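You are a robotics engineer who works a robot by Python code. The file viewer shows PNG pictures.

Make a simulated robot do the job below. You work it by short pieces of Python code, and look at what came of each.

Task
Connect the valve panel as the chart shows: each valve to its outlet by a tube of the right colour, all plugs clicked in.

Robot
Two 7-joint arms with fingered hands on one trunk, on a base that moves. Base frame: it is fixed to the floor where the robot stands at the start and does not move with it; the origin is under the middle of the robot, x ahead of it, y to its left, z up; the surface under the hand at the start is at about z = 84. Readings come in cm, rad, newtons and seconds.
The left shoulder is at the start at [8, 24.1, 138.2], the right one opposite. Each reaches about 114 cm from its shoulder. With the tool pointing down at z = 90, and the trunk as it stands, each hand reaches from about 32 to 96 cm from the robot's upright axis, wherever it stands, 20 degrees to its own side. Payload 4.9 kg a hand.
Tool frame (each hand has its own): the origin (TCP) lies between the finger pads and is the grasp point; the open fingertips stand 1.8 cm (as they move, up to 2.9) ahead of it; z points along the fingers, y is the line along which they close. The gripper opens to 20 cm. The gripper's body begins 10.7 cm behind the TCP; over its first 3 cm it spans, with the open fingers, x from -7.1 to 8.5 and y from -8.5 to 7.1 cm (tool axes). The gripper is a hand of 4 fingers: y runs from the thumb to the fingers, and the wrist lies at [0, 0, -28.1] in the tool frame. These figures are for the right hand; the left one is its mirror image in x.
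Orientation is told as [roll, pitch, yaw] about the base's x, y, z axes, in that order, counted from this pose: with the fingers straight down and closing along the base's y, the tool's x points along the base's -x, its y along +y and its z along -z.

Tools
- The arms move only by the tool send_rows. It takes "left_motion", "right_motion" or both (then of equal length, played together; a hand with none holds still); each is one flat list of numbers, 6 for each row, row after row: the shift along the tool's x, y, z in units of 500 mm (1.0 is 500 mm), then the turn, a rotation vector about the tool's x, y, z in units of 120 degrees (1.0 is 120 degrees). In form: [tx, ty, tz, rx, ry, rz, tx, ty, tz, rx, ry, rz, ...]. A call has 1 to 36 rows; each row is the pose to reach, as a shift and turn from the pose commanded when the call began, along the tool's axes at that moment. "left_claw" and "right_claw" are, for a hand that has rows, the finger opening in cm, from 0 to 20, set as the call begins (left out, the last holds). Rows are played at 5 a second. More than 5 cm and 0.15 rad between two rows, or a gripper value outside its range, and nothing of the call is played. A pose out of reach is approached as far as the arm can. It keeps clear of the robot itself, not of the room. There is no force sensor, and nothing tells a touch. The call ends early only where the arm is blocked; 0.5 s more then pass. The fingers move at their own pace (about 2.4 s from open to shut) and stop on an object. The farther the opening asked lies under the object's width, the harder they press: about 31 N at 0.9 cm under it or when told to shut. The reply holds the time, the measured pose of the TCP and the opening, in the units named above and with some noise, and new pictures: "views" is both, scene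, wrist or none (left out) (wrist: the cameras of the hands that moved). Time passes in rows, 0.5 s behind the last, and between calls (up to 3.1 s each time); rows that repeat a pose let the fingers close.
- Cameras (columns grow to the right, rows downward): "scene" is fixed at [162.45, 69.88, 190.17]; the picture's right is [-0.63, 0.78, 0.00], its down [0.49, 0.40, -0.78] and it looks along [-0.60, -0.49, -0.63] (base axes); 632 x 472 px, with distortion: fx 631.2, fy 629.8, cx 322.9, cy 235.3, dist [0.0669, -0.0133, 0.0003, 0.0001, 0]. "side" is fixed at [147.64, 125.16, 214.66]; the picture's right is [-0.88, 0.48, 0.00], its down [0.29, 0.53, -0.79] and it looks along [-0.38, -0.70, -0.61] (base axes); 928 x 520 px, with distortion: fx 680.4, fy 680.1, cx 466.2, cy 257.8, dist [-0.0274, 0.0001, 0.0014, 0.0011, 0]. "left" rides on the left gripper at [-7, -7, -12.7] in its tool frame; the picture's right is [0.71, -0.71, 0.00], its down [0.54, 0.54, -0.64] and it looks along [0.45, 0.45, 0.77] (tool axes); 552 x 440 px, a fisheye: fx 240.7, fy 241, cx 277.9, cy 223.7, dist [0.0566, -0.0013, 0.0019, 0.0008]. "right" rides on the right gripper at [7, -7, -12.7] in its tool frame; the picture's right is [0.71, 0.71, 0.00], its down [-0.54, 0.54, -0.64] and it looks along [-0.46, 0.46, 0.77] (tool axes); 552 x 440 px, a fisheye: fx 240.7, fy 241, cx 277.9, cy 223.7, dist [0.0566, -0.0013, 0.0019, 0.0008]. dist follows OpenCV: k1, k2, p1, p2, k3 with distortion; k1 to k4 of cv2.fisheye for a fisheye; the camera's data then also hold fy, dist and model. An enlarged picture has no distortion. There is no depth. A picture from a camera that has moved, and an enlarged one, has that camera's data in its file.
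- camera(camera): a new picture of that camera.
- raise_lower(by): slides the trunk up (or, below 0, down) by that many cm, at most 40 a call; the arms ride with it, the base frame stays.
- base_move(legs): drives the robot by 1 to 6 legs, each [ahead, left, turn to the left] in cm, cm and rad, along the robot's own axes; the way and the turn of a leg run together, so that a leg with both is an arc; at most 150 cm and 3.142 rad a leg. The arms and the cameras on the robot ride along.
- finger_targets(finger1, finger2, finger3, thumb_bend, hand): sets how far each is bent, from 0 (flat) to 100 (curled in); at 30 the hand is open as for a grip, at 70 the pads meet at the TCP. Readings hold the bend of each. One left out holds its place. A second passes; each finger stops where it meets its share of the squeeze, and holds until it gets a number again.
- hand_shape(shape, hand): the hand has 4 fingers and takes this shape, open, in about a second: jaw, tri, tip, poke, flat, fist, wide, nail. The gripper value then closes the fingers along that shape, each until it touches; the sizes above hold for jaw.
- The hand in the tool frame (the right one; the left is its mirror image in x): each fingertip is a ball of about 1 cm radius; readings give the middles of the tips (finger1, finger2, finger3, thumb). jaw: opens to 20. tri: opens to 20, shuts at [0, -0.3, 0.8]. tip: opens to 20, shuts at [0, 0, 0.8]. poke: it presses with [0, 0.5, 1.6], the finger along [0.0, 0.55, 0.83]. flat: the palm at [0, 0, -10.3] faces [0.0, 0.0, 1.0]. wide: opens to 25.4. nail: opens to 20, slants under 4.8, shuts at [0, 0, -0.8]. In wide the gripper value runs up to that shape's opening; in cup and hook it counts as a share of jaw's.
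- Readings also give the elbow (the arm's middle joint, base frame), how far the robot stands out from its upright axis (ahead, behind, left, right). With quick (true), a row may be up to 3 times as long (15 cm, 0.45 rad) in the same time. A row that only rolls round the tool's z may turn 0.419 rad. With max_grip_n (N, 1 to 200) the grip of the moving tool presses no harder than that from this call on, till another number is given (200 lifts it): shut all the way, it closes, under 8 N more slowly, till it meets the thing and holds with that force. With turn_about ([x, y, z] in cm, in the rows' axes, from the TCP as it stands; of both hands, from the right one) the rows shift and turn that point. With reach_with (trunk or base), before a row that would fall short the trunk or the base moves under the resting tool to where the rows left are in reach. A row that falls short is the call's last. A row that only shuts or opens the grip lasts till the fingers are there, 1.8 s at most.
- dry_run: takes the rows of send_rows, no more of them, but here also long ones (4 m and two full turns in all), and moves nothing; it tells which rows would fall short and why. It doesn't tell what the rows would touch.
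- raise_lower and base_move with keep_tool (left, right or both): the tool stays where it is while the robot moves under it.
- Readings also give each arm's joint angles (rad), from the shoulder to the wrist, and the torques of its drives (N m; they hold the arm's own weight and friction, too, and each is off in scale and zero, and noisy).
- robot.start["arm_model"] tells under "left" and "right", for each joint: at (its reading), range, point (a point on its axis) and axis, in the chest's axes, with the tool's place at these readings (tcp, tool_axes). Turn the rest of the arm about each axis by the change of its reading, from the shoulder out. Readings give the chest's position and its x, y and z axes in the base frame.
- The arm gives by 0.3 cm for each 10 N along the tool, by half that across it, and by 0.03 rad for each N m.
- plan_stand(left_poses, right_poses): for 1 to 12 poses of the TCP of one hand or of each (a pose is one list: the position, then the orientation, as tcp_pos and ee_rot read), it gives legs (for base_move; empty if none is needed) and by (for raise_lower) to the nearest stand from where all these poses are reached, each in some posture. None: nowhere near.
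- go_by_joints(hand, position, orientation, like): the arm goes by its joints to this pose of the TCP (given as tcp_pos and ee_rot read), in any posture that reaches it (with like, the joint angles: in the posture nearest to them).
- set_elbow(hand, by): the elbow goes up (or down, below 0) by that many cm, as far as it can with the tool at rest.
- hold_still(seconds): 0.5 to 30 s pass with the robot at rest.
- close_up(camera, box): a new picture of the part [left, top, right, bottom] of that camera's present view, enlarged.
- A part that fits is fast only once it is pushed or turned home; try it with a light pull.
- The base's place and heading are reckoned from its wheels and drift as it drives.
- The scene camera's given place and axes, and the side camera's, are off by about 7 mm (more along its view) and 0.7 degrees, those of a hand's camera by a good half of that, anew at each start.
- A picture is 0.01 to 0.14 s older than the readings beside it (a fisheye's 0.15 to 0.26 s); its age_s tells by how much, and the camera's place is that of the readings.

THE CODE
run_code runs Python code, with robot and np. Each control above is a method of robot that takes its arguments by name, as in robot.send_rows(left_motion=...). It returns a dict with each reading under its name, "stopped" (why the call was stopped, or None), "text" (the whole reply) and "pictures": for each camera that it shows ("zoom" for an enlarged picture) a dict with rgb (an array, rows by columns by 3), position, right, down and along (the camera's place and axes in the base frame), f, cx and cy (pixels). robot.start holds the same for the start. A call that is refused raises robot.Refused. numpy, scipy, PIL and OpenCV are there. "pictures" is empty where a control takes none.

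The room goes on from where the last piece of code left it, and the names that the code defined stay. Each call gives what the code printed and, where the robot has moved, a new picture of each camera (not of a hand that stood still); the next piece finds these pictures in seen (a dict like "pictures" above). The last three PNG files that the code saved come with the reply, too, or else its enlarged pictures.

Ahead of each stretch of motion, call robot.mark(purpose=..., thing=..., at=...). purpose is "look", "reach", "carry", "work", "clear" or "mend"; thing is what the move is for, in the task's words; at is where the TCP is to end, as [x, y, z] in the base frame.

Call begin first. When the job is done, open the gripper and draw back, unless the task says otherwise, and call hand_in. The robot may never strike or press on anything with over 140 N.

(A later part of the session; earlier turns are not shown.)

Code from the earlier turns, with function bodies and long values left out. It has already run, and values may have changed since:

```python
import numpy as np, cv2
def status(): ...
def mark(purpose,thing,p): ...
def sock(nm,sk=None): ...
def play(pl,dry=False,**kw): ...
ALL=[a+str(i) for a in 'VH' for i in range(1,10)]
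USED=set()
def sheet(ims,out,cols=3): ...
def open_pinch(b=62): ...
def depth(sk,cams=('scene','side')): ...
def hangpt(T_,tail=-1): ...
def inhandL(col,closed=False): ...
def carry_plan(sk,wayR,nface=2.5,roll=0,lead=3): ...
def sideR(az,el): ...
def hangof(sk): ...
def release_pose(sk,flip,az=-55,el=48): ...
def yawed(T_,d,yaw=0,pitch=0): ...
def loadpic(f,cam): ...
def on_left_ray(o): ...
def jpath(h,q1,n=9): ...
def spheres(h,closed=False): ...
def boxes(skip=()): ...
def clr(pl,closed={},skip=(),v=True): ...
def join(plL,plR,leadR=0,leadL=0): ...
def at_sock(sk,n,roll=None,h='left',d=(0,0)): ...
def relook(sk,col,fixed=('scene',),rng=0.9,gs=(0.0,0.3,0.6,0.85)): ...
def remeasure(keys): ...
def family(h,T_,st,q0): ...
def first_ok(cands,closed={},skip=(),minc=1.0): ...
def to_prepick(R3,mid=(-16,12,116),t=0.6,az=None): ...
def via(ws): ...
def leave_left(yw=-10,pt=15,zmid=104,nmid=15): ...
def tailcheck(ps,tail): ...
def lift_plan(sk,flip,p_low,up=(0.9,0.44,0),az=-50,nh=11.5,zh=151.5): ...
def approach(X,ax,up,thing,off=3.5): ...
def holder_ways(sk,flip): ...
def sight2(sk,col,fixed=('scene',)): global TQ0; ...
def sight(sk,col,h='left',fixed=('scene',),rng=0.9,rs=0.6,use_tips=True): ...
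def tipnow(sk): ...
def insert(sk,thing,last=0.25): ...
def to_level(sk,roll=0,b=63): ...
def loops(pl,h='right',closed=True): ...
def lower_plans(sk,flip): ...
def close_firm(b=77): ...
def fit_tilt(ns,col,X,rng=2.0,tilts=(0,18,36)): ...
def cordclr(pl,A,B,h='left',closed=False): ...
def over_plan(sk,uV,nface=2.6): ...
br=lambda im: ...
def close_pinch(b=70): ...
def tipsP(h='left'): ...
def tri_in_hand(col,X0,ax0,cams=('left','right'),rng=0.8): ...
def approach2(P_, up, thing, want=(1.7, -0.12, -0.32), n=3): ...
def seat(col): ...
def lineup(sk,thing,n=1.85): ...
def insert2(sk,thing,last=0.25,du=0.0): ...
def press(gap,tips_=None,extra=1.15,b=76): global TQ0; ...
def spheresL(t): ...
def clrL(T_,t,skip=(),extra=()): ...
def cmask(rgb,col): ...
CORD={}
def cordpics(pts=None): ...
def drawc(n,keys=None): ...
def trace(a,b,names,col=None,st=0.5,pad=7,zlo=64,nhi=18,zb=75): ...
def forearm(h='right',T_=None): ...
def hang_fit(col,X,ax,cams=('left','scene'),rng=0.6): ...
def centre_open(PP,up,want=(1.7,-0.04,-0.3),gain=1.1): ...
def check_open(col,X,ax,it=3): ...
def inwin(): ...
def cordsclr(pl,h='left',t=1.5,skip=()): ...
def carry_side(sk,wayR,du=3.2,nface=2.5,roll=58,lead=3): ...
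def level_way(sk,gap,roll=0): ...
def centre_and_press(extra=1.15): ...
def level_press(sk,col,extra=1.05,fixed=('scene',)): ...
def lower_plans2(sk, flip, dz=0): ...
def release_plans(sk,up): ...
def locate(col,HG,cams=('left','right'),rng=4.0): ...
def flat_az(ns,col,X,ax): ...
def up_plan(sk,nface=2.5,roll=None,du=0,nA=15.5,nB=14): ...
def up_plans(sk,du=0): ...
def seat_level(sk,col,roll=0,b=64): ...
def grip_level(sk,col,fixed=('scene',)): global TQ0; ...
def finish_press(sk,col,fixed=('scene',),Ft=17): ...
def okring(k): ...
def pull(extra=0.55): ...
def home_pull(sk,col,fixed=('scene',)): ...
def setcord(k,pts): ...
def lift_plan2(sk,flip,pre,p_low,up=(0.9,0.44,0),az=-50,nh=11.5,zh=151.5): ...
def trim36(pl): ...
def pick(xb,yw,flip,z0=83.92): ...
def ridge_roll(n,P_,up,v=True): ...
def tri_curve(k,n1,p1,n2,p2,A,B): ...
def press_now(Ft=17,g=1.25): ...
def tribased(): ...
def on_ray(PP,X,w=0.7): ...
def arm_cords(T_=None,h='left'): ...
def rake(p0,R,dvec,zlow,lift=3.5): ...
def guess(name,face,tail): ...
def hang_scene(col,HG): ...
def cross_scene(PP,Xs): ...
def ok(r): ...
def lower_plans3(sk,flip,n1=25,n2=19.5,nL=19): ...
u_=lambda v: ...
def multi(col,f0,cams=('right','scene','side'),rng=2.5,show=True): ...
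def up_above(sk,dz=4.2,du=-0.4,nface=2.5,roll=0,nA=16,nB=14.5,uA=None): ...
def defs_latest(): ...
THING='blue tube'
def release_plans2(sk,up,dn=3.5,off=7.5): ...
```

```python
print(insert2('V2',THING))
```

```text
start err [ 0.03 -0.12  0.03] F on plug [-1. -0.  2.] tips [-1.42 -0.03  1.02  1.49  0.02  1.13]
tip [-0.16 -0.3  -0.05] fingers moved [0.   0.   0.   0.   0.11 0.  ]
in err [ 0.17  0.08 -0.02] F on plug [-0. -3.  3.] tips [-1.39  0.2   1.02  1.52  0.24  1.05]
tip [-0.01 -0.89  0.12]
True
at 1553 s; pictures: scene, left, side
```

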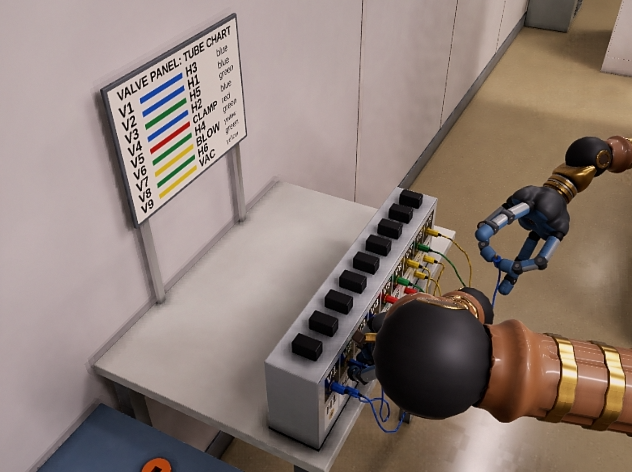

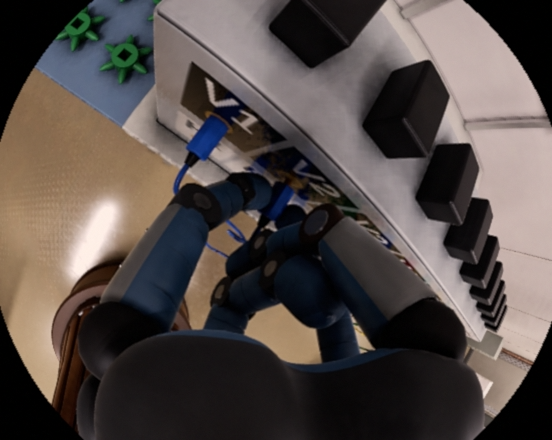

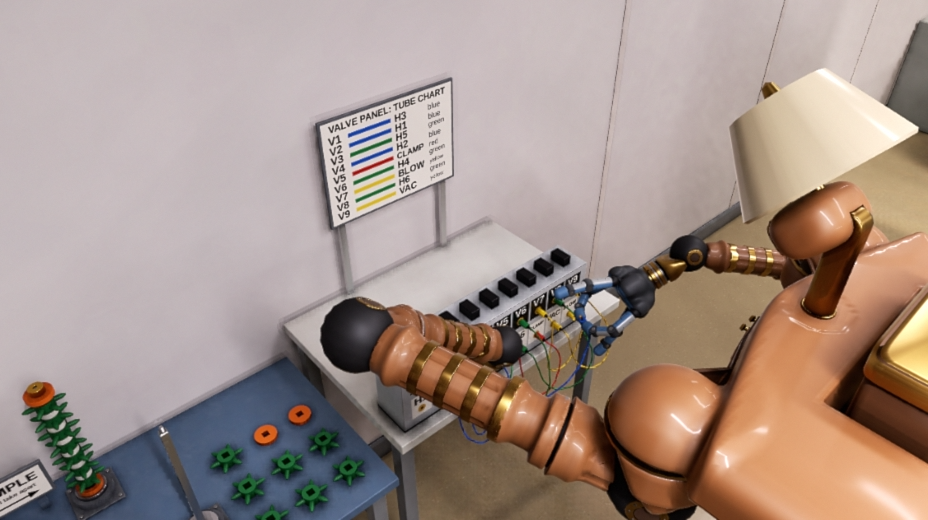

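```python
mark('work',THING,at_sock('V2',0.0)[0])
seat_level('V2','b',roll=0,b=64)
```

```text
gap 0.60 axis(u,z) [1.2 3.6] 179 grip point [-0.01  2.4  -0.11] tips [ 1.43  2.25  0.13 -1.48  2.42  0.08]
V1 0.7 [-4.4, 0.0, -1.2] | V3 1.1 [4.4, 0.0, -1.2] | panel 1.1 [-2.4, 0.0, 0.9]
V1 0.4 [-4.4, 0.0, -1.2] | V3 0.9 [4.4, 0.0, -1.2] | panel 1.5 [-2.4, 0.0, 0.9]
V1 0.3 [-4.4, 0.0, -1.2] | V3 0.8 [4.4, 0.0, -1.2] | panel 1.6 [-2.4, 0.0, 0.9]
V1 0.3 [-4.4, 0.0, -1.2] | V3 0.8 [4.4, 0.0, -1.2] | panel 1.6 [-2.4, 0.0, 0.9]
left to cords: ['V3 [(0, 1.4), (1, 1.3), (2, 1.3), (3, 1.2), (4, 1.2), (5, 1.2), (6, 1.2), (7, 1.2)] at [ 4.45  0.   -1.2 ]', 'V1 [(0, 1.2), (1, 1.0), (2, 0.9), (3, 0.8), (4, 0.8), (5, 0.8), (6, 0.6), (7, 0.6)] at [-4.45  0.   -1.2 ]']
47.0
rows 8 every row is in reach
left V1 0.7 (row 2, at [-3.5  0.  -1.2]); V3 1.1 (row 1, at [ 3.5  0.  -1.2]); panel 1.2 (row 0, at [-1.5  0.   0.9])
candidate 0
bend [64.0, 100.0, 64.0, 92.0] spacing 4.98
t 1557.1 base [11.68 71.53] -89.8 chest z 137.98
left tcp [19.52  3.8  97.17] err [ 0.11  0.17 -0.23] [ 0.08 -0.27  0.  ] elbow [ 52.31  24.12 123.05] q [ 0.46  1.31 -2.42  2.03 -0.49 -1.81 -0.98] bend [64.0, 100.0, 64.0, 93.0]
right tcp [ -4.98  20.04 111.09] err [-0.16  0.04  0.09] [-0.07  0.05  0.07] elbow [-54.31  61.76 121.81] q [ 1.63  1.22 -1.79  2.43  1.59 -0.72 -2.06] bend [25.0, 73.0, 26.0, 63.0]
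at 1558 s; pictures: scene, left, side, b.png
```

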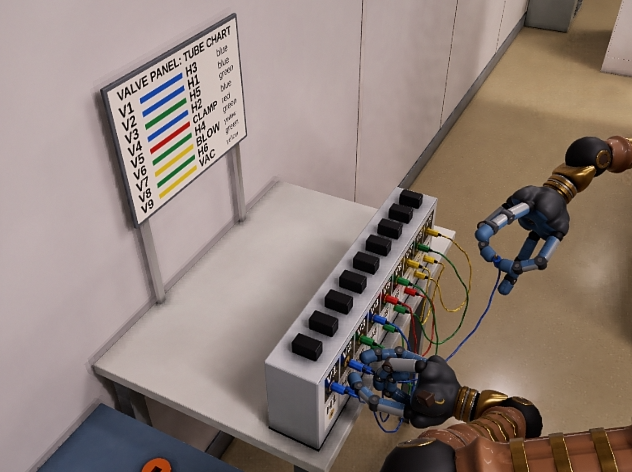

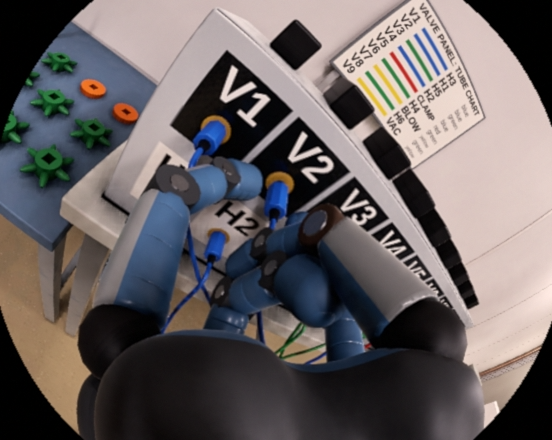

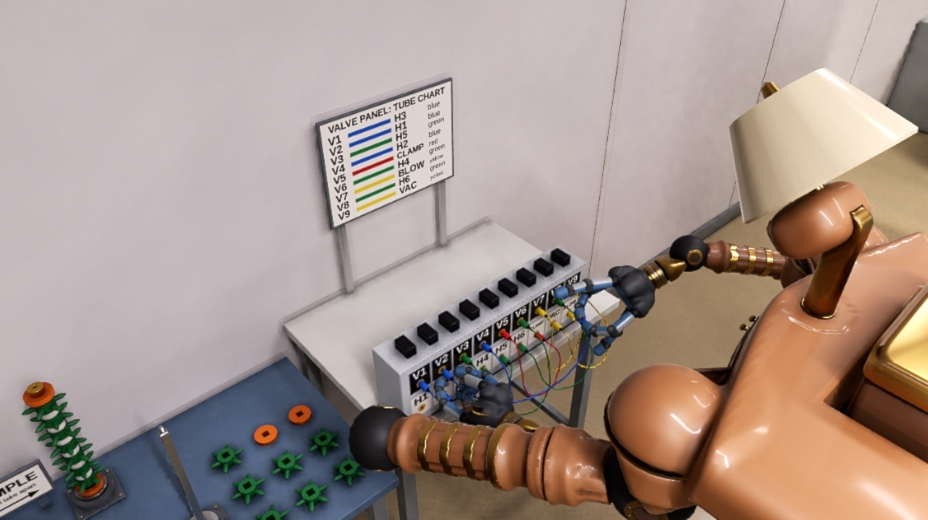

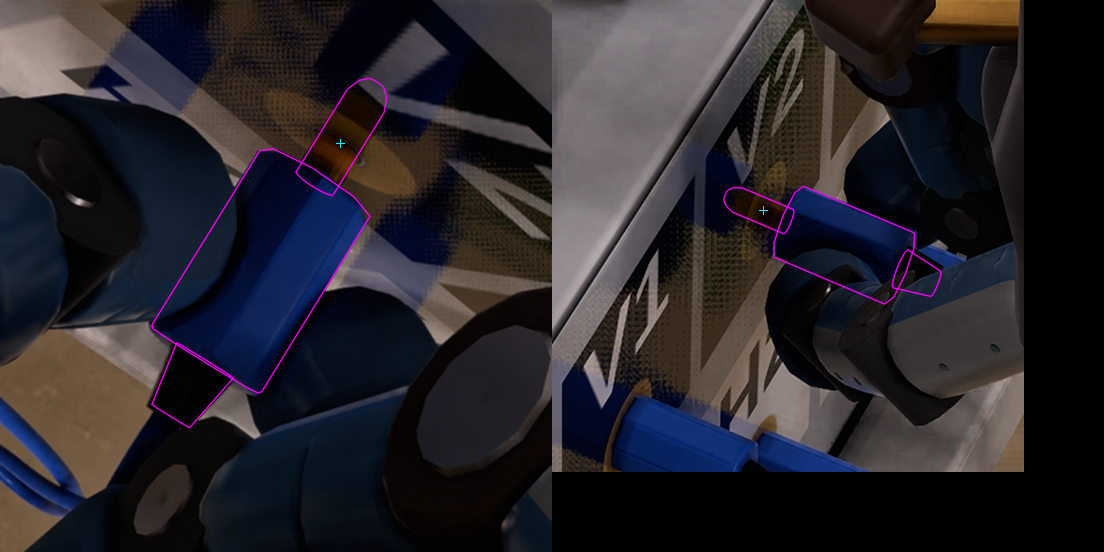

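```python
import inspect,time
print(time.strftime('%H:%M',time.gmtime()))
status()
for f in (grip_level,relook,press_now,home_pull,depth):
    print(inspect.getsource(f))
```

```text
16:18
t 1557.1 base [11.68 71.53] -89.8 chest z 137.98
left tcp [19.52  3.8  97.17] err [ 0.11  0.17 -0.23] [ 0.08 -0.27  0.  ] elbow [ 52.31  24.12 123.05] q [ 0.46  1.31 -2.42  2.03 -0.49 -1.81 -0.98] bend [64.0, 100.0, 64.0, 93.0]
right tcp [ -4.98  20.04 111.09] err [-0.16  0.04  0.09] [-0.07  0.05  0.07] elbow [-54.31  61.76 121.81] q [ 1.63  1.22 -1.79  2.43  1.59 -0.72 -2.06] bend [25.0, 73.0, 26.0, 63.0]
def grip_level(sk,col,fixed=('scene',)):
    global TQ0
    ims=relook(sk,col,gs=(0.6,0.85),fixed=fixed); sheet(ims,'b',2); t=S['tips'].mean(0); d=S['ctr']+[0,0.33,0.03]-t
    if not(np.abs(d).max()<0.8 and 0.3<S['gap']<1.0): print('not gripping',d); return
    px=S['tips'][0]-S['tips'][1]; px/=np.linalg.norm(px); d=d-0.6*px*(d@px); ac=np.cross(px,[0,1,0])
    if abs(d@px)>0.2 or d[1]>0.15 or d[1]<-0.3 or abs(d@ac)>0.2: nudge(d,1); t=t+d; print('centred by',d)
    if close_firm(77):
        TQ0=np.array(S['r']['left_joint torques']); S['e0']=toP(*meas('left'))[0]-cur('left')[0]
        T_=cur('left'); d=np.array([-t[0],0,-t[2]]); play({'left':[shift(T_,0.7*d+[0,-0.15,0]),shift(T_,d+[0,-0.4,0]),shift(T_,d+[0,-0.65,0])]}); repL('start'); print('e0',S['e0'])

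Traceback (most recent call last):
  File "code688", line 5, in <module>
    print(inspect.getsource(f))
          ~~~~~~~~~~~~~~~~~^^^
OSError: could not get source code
at 1558 s; pictures: none, as the robot has not moved
```

```python
mark('work',THING,sock('V2')+[0,3.0,0])
grip_level('V2','b',fixed=('scene','side'))
```

```text
gap 0.61 axis(u,z) [1.2 6.7] 246 grip point [-0.02  2.4  -0.28] tips [ 2.67  2.81 -0.11 -2.34  2.91 -0.11]
bend [69.0, 100.0, 68.0, 94.0] spacing 3.09
start err [ 0.13  0.46 -0.06] F on plug [ -3. -11.  -0.] tips [-1.41 -0.02  0.58  1.47 -0.03  0.54]
e0 [-0.11  0.05 -0.13]
at 1568 s; pictures: scene, left, side, b.png
```

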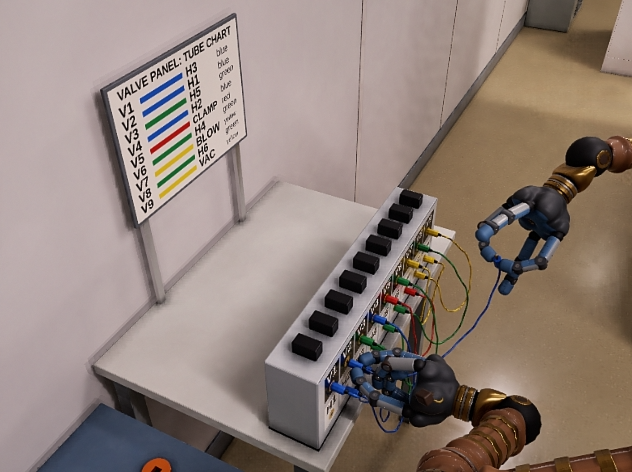

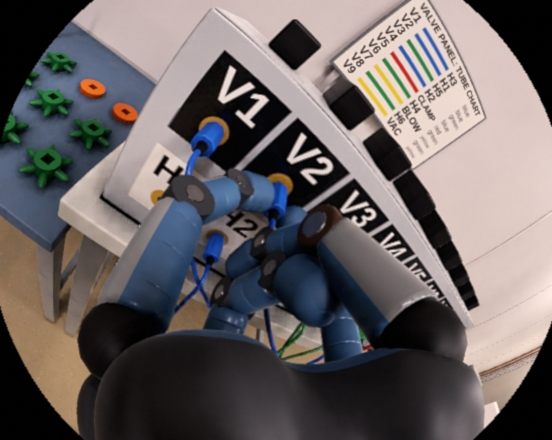

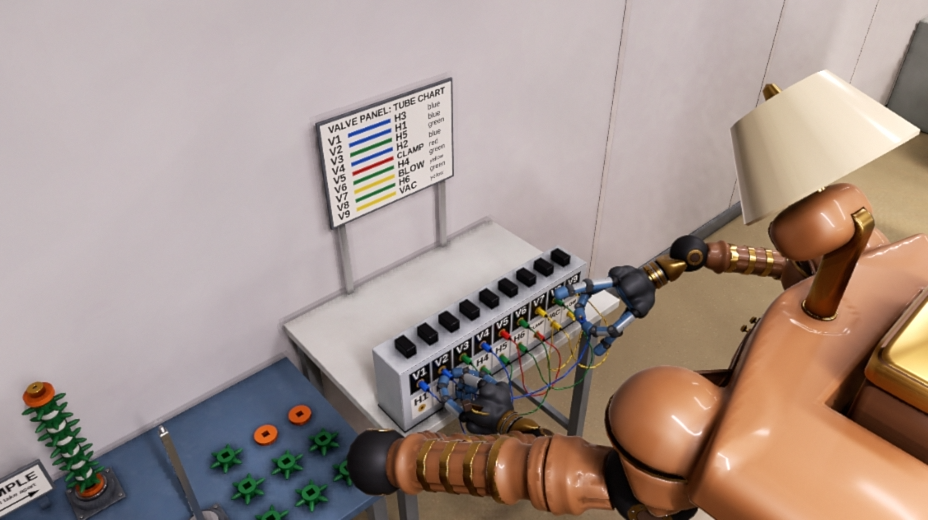

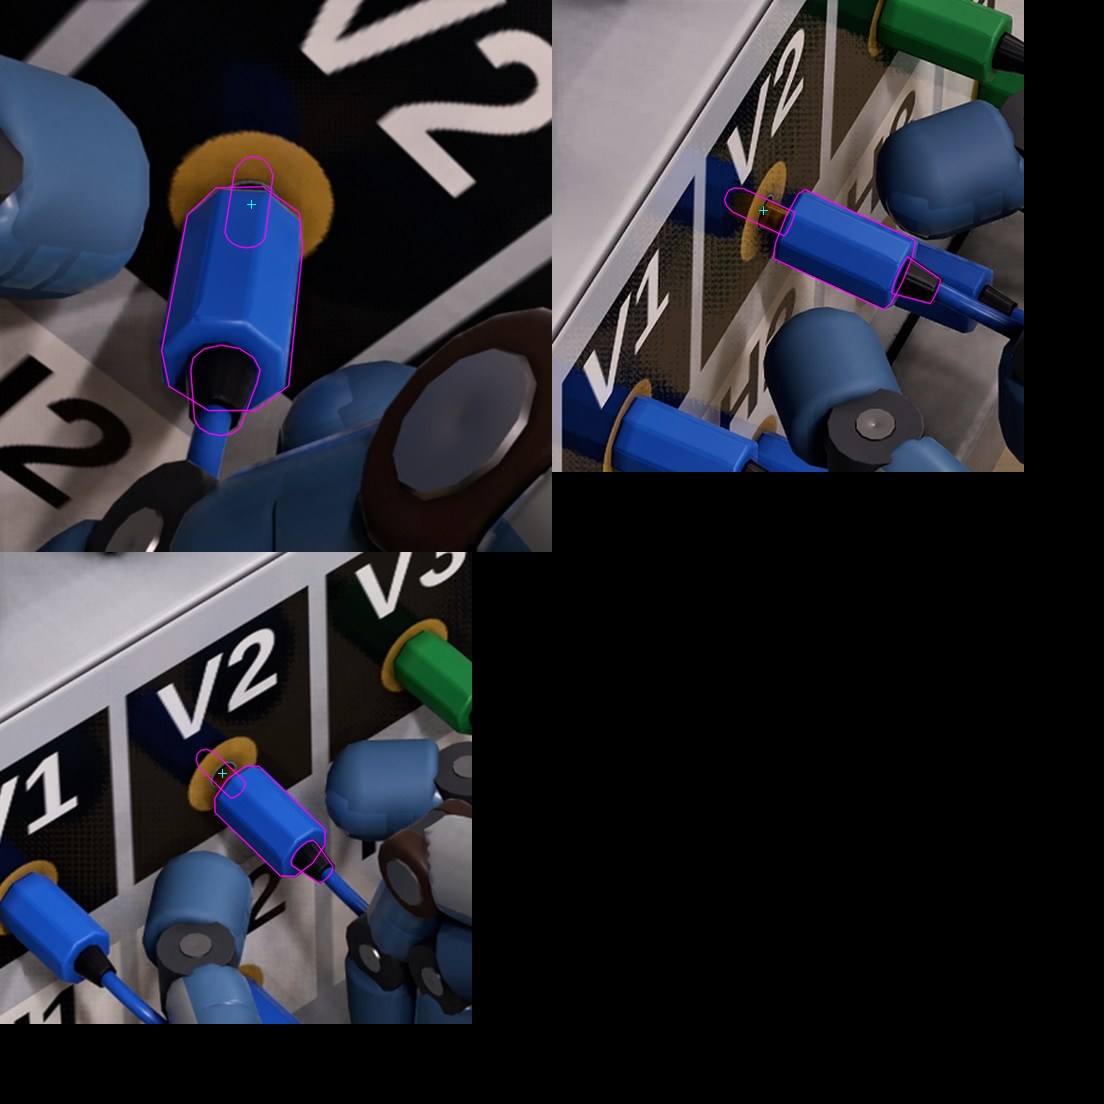

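```python
ims=relook('V2','b',gs=(0.35,0.6),fixed=('scene','side')); sheet(ims,'b',2)
```

```text
gap 0.65 axis(u,z) [-2.4  0. ] 162 grip point [ 0.09  2.45 -0.06] tips [ 1.5   2.87 -0.03 -1.38  2.92 -0.03]
at 1568 s; pictures: b.png
```

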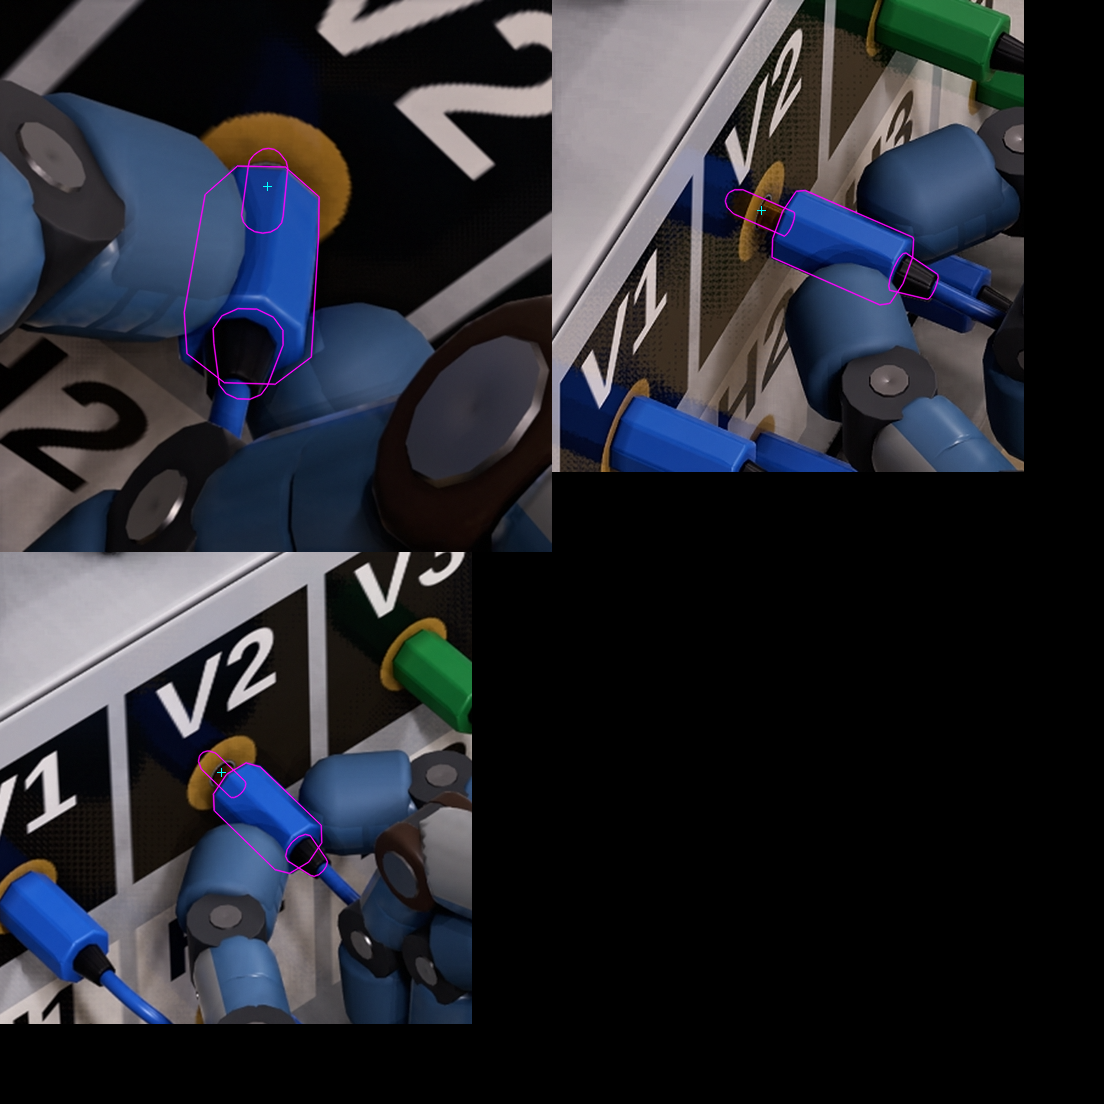

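```python
press_now()
```

```text
push [-0.11 -1.    0.07] from F 11
push err [-0.08  0.66 -0.18] F on plug [ -2. -12.   1.] tips [-1.41 -0.02  0.58  1.23 -0.01  0.39]
spacing 2.65
at 1570 s; pictures: scene, left, side
```

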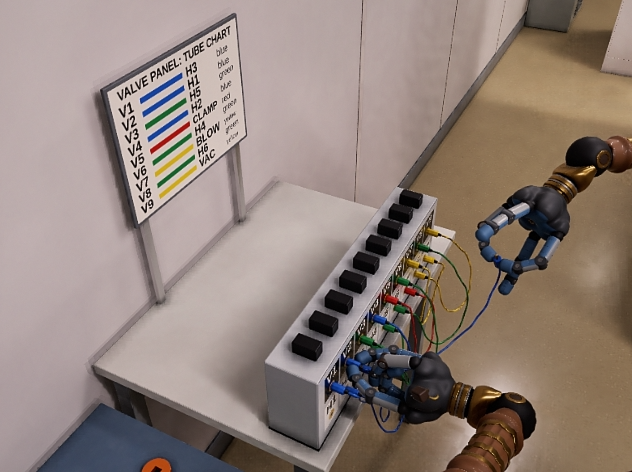

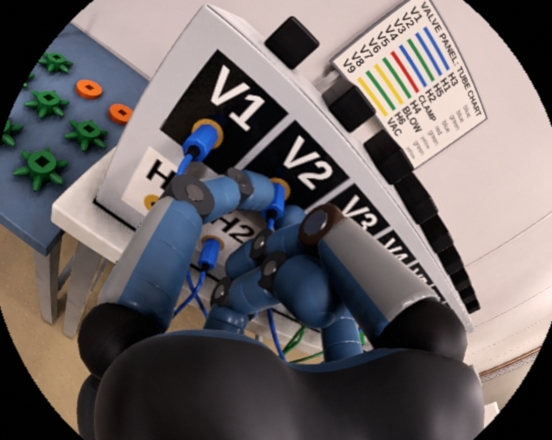

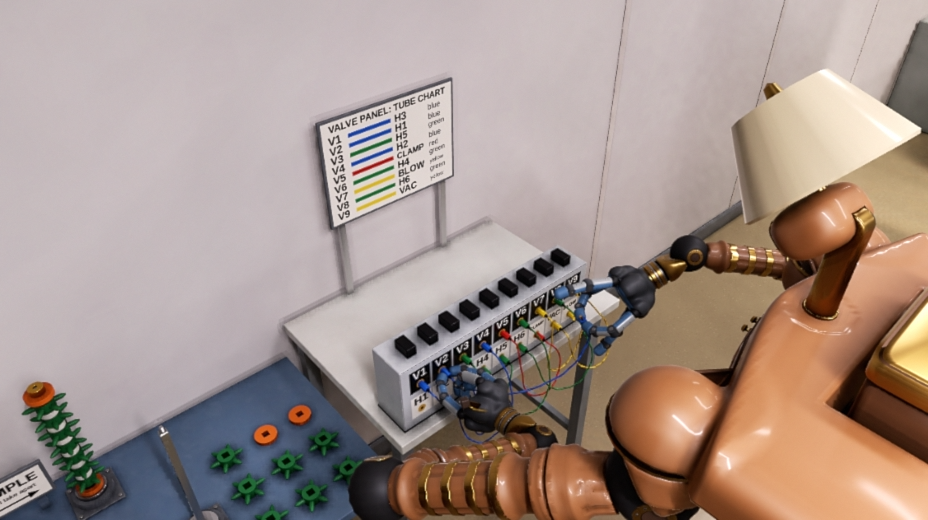

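```python
home_pull('V2','b',fixed=('scene','side'))
```

```text
gap -0.00 axis(u,z) [1.  3.9] 141 grip point [-0.02  1.79 -0.12] tips [ 1.27  2.    0.04 -1.37  2.2   0.03]
 err [-0.08  0.66 -0.18] F on plug [ -2. -12.   1.] tips [-1.41 -0.02  0.58  1.23 -0.01  0.39]
pull 1.24 err [ 0.15 -0.37 -0.12] F on plug [-1.  8.  1.] tips [-1.41  0.02  0.71  1.37  0.01  0.46]
spacing 2.79
at 1581 s; pictures: scene, side, b.png
```

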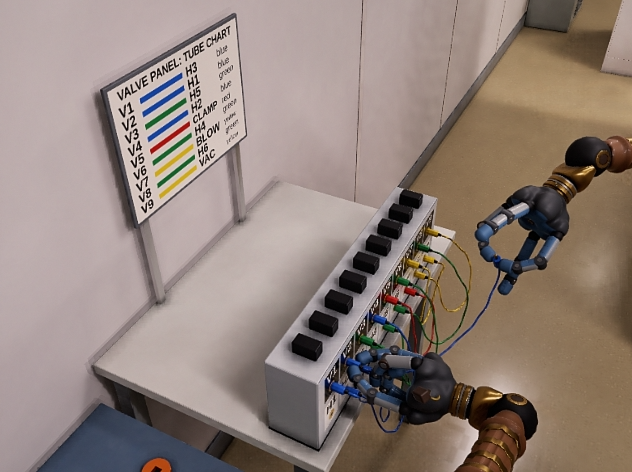

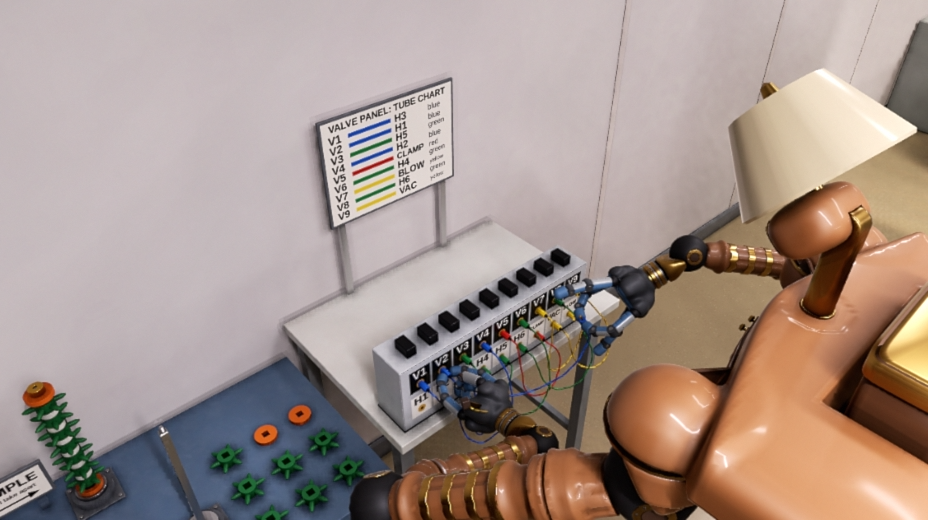

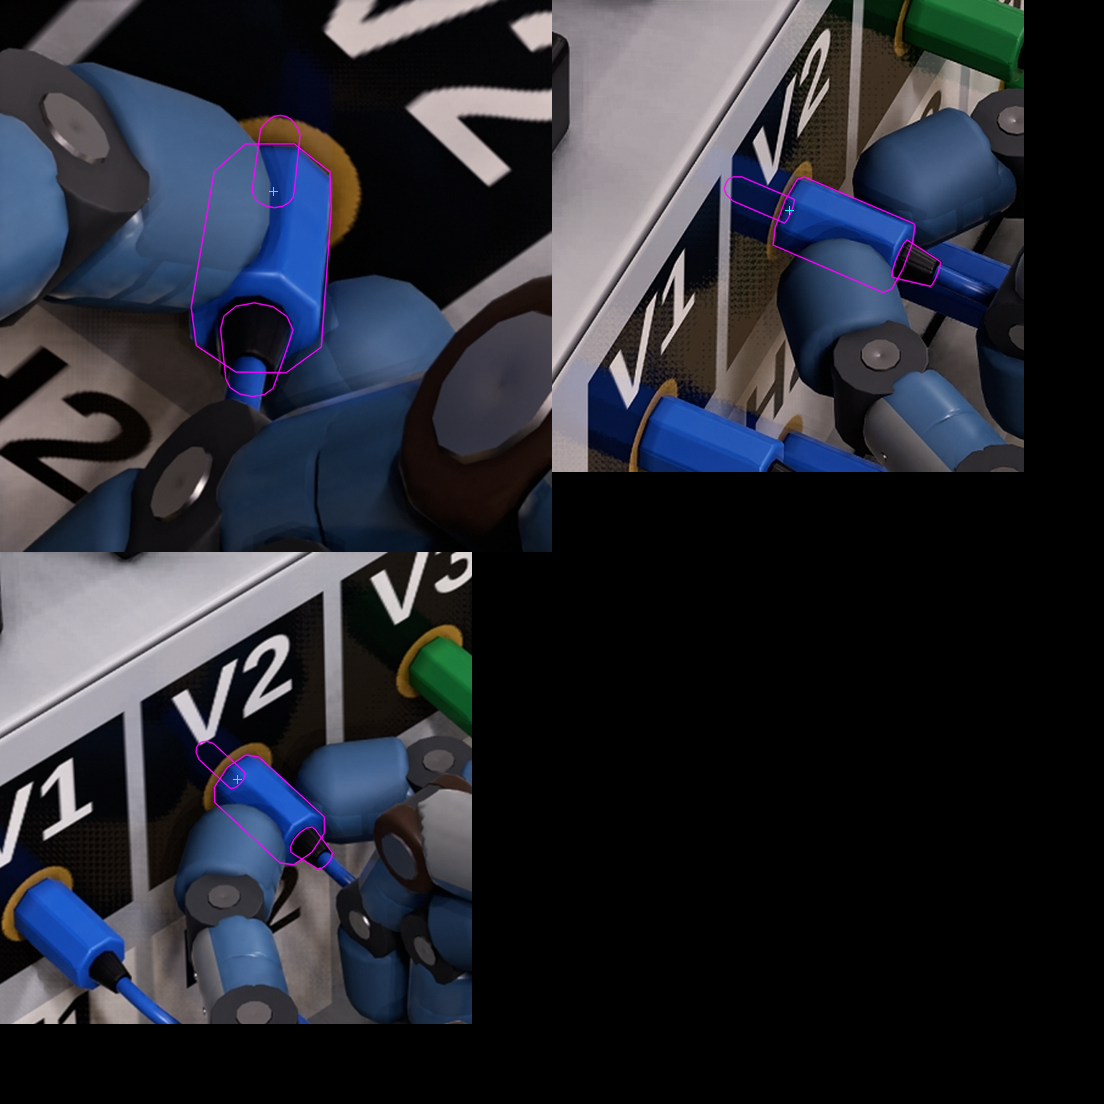

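```python
ims=depth('V2'); sheet(ims,'b',2)
```

```text
V2 ['scene gap 0.05 ax [-1.1  0.4] n57', 'side gap 0.04 ax [-1.2  0. ] n37']
at 1589 s; pictures: b.png
```

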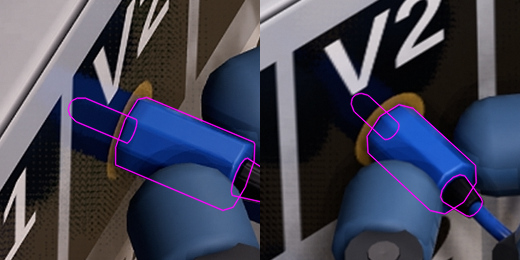

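```python
USED.add('V2')
print(boxes().keys())
print({k:v for k,v in boxes().items() if k not in ALL})
pl=first_ok(lower_plans3('V2',False),{'right':True},skip=('V2',),minc=-0.3)
if pl: 
    print(len(pl['left'])); cordsclr(pl,'left',2.5); cordsclr(pl,'right')
    for i in range(0,len(pl['left']),2): print(i,pl['left'][i][0].round(1),pl['right'][i][0].round(1),clrL(pl['left'][i],2.5,skip=('V2',)))
print(CORD.keys())
```

```text
dict_keys(['panel', 'blocks', 'table', 'legL', 'legR', 'blue', 'gears', 'chart', 'post1', 'post2', 'wall', 'V3', 'V9', 'V5', 'H5', 'V7', 'H8', 'V8', 'V6', 'V2', 'H2', 'V1', 'H3', 'H9', 'H4', 'V4', 'H7', 'H6'])
{'panel': ([-30.6, -10.9, 83.8], [30.6, 0, 103.7]), 'blocks': ([-28, -9.5, 103], [28, -1.5, 107.5]), 'table': ([-45, -52.6, 80], [34.5, 3, 83.85]), 'legL': ([28.8, -4.5, 0], [32.6, 0.2, 82]), 'legR': ([-42.5, -4.5, 0], [-38, 0.2, 82]), 'blue': ([35.3, -55, 67], [150, 2.2, 72.3]), 'gears': ([40, -50, 72], [90, -3, 77]), 'chart': ([-25.5, -52, 110.5], [18.5, -49.3, 141.5]), 'post1': ([12.7, -52.5, 83], [15.1, -50, 111]), 'post2': ([-24, -52.7, 83], [-21.6, -50.2, 111]), 'wall': ([-200, -70, 0], [200, -54.5, 250])}
rows 30 every row is in reach
left V1 0.7 (row 0, at [-4.   0.   0.9]); V3 0.8 (row 0, at [4.  0.  0.9]); panel 3.2 (row 0, at [-4.   0.   0.9])
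right table 10.9 (row 20, at [-12.6   0.   -1. ]); H5 11.5 (row 18, at [-12.6   0.   -1. ]); legL 12.0 (row 29, at [ 0.   4.5 -2.4])
hands 13.8 (row 6)
candidate 0
30
left to cords: ['V3 [] at [ 4.5  0.  -1.2]', 'V1 [(0, 1.9)] at [-4.5  0.  -1.2]']
right to cords: ['V6 [] at [-12.6   0.   -1. ]']
0 [19.2  5.4 97.7] [ -4.6  20.4 109.8] V1 1.4 [-4.5, 0.0, -1.2] | V3 1.7 [4.5, 0.0, -1.2] | panel 3.2 [-2.5, 0.0, 0.9]
2 [19.5 12.9 98.1] [ -3.7  22.1 104.6] V1 7.0 [-2.5, 0.0, 0.9] | V3 8.0 [2.5, 0.0, 0.9] | H2 10.4 [-2.5, 0.0, 0.9]
4 [20.1 14.9 98. ] [-2.6 22.9 99.9] V1 8.7 [-2.5, 0.0, 0.9] | V3 10.2 [2.5, 0.0, 0.9] | H2 11.4 [-2.5, 0.0, 0.9]
6 [20.9 16.  97.8] [-1.7 23.5 96.9] V1 9.9 [-2.5, 0.0, 0.9] | V3 11.5 [2.5, 0.0, 0.9] | H2 12.1 [-2.5, 0.0, 0.9]
8 [21.7 16.7 97.6] [-0.9 23.9 94.5] V1 11.0 [-2.5, 0.0, 0.9] | V3 12.4 [2.5, 0.0, 0.9] | H2 12.9 [-2.5, 0.0, 0.9]
10 [22.5 17.3 97.3] [-0.2 24.3 92.4] V1 11.4 [0.0, -4.5, -5.0] | V3 13.2 [2.5, 0.0, 0.9] | H2 13.6 [-2.5, 0.0, 0.9]
12 [23.5 17.8 97. ] [ 0.7 24.5 90.2] V1 11.6 [0.0, -4.5, -5.0] | V3 13.9 [2.5, 0.0, 0.9] | H2 14.4 [2.5, 0.0, 0.9]
14 [24.7 18.2 96.5] [ 1.6 24.8 87.7] V1 11.2 [2.5, 0.0, 0.9] | H2 14.5 [2.5, 0.0, 0.9] | V3 14.9 [2.5, 0.0, 0.9]
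16 [26.3 18.6 95.9] [ 2.7 24.9 84.4] V1 10.6 [4.5, 0.0, -1.2] | H2 14.7 [2.5, 0.0, 0.9] | panel 14.7 [4.5, 0.0, -1.2]
18 [28.5 19.1 94.8] [ 4.4 25.  79.2] V1 10.9 [4.5, 0.0, -1.2] | panel 14.6 [4.5, 0.0, -1.2] | H2 15.4 [2.5, 0.0, 0.9]
20 [31.6 19.5 90.6] [ 5.9 24.2 73.3] V1 13.1 [4.5, 0.0, -1.2] | table 14.4 [4.5, 0.0, -1.2] | panel 14.7 [4.5, 0.0, -1.2]
22 [34.5 19.8 85.2] [ 7.2 23.  68. ] table 12.1 [4.5, 0.0, -1.2] | legL 15.6 [4.5, 0.0, -1.2] | panel 15.7 [4.5, 0.0, -1.2]
24 [37.7 20.  78.5] [ 9.  20.9 62.5] table 13.0 [4.5, 0.0, -1.2] | blue 14.4 [4.5, 0.0, -1.2] | legL 16.4 [4.5, 0.0, -1.2]
26 [40.5 19.8 71.1] [12.1 16.1 57.6] blue 12.7 [5.8, 0.0, -4.5] | table 16.7 [4.5, 0.0, -1.2] | gears 17.8 [5.8, 0.0, -4.5]
28 [42.  19.1 65.8] [15.5  8.6 55. ] blue 12.3 [4.5, 0.0, -1.2] | gears 17.9 [5.8, 0.0, -4.5] | table 17.9 [0.0, 5.5, -5.0]
dict_keys(['V7', 'V3', 'V1', 'V5', 'V9', 'V8', 'V6', 'V4'])
at 1593 s; pictures: scene, side
```

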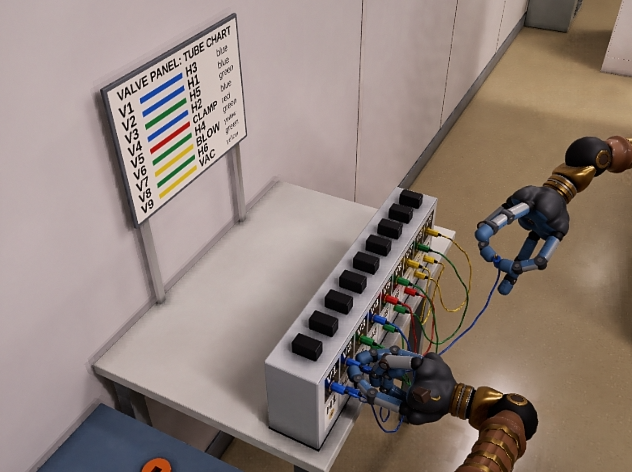

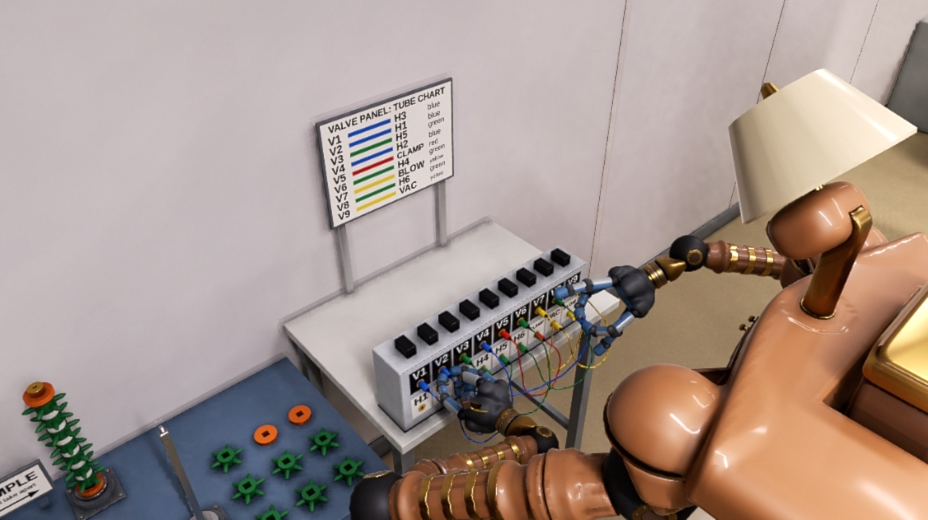

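```python
mark('carry',THING,pl['right'][-1][0])
open_pinch(63)
play(pl); status()
```

```text
bend [63.0, 100.0, 63.0, 93.0] spacing 5.41
t 1606.3 base [11.68 71.53] -89.8 chest z 137.96
left tcp [42.3  18.88 64.95] err [ 0.11 -0.12 -0.05] [-0.12  0.19  0.01] elbow [ 73.19  50.86 116.45] q [ 1.31  1.16 -2.54  1.5   0.09  0.31  0.66] bend [63.0, 100.0, 63.0, 93.0]
right tcp [16.11  7.59 54.68] err [ 0.13  0.15 -0.07] [ 0.31  0.04 -0.09] elbow [ 11.95  56.8  100.83] q [ 1.7  -0.63 -1.12  1.19  0.22 -0.63 -1.42] bend [25.0, 73.0, 26.0, 63.0]
at 1607 s; pictures: scene, right, left, side
```

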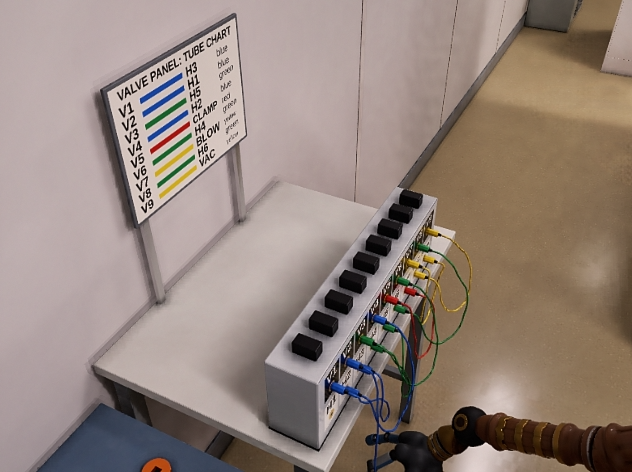

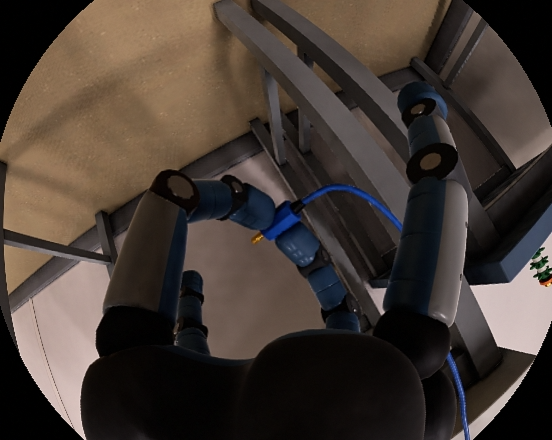

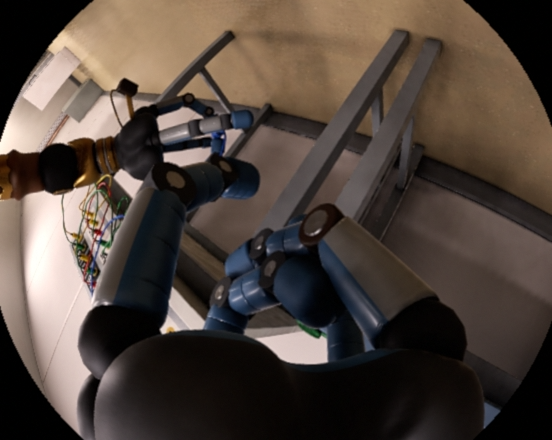

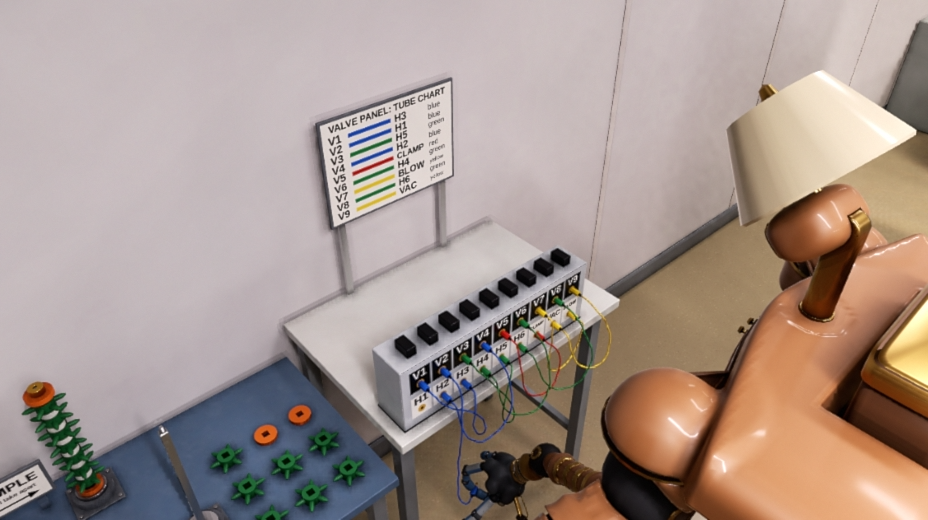

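```python
pl=first_ok(release_plans2('V2',np.array([0.72,0.69,0])),minc=0.5)
if pl:
    print(len(pl['left']),pl['left'][-1][0],pl['right'][-1][0]); cordsclr(pl,'left',2.5); cordsclr(pl,'right')
    for i in range(0,len(pl['left']),2): print(i,pl['left'][i][0].round(1),pl['right'][i][0].round(1),clrL(pl['left'][i],2.5))
```

```text
rows 16 every row is in reach
left legL 8.2 (row 15, at [ 6.   0.  -1.2]); blue 10.3 (row 9, at [ 7.3  0.  -4.5]); gears 16.7 (row 7, at [ 7.3  0.  -4.5])
right table 11.0 (row 14, at [14.6  0.  -1. ]); legL 12.0 (row 0, at [ 0.   4.5 -2.4]); H5 14.2 (row 14, at [14.6  0.  -1. ])
hands 12.8 (row 3)
candidate 0
16 [25.1  13.37 51.16] [-6.82 17.5  65.05]
left to cords: []
right to cords: ['V6 [] at [12.6  0.  -1. ]']
0 [42.2 19.  65. ] [16.   7.4 54.7] blue 12.2 [4.5, 0.0, -1.2] | gears 18.0 [5.8, 0.0, -4.5] | legL 18.2 [2.5, 0.0, 0.9]
2 [42.2 19.  65. ] [16.   7.4 54.7] blue 12.2 [4.5, 0.0, -1.2] | gears 18.0 [5.8, 0.0, -4.5] | legL 18.2 [2.5, 0.0, 0.9]
4 [42.2 19.  65. ] [13.1 11.9 57.3] blue 12.2 [4.5, 0.0, -1.2] | gears 18.0 [5.8, 0.0, -4.5] | legL 18.2 [2.5, 0.0, 0.9]
6 [42.2 19.  65. ] [ 8.4 13.6 58. ] blue 12.2 [4.5, 0.0, -1.2] | gears 18.0 [5.8, 0.0, -4.5] | legL 18.2 [2.5, 0.0, 0.9]
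8 [38.9 17.9 62.3] [ 4.1 14.8 58.9] blue 11.6 [5.8, 0.0, -4.5] | legL 15.7 [2.5, 0.0, 0.9] | table 17.5 [0.0, 5.5, -5.0]
10 [34.5 16.5 58.8] [-0.3 16.1 60.7] blue 11.5 [5.8, 0.0, -4.5] | legL 13.0 [4.5, 0.0, -1.2] | table 17.8 [0.0, 5.7, -10.0]
12 [30.1 15.  55.2] [-4.4 17.1 63.2] legL 10.8 [4.5, 0.0, -1.2] | blue 12.5 [5.8, 0.0, -4.5] | table 18.4 [0.0, 4.0, -13.0]
14 [25.8 13.6 51.7] [-6.8 17.5 65. ] legL 9.5 [4.5, 0.0, -1.2] | blue 13.7 [4.0, 0.0, -13.0] | table 19.9 [0.0, 4.0, -13.0]
at 1607 s; pictures: scene, side
```

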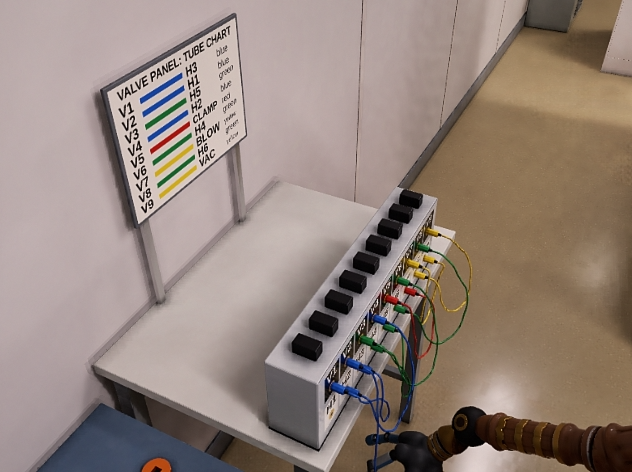

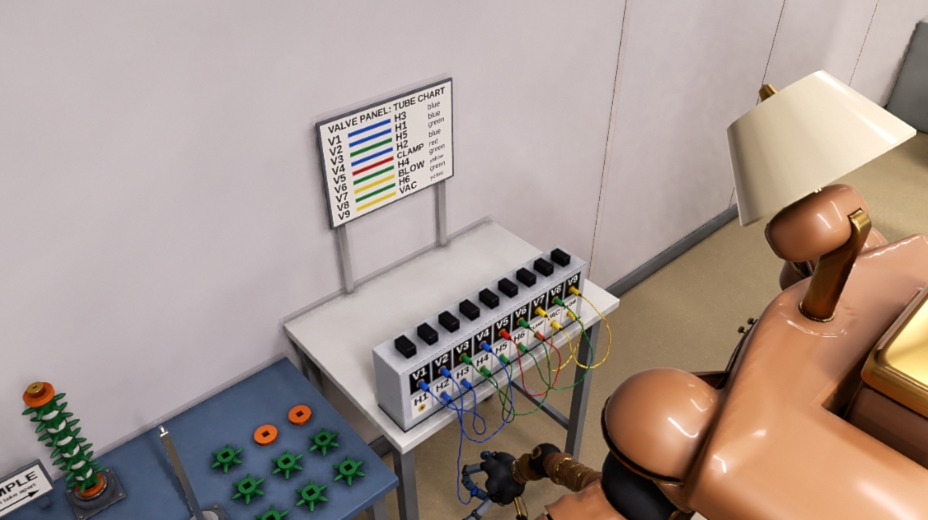

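```python
mark('reach',THING,pl['left'][-1][0])
play(pl,right_claw=4.0); status()
```

```text
t 1611.3 base [11.68 71.53] -89.8 chest z 137.86
left tcp [25.23 13.26 51.03] err [ 0.13 -0.11 -0.13] [ 0.01  0.16 -0.25] elbow [ 56.97  50.41 100.3 ] q [ 1.14  0.64 -2.28  1.1   0.07  0.13  0.56] bend [63.0, 100.0, 63.0, 93.0]
right tcp [-6.64 17.49 65.15] err [ 0.18 -0.01  0.1 ] [ 0.13 -0.09 -0.11] elbow [-8.54 60.51 93.26] q [ 1.49 -0.13 -0.92  1.43  0.89 -1.59 -0.28] bend [0.0, 67.0, 0.0, 57.0]
at 1611 s; pictures: scene, right, left, side
```

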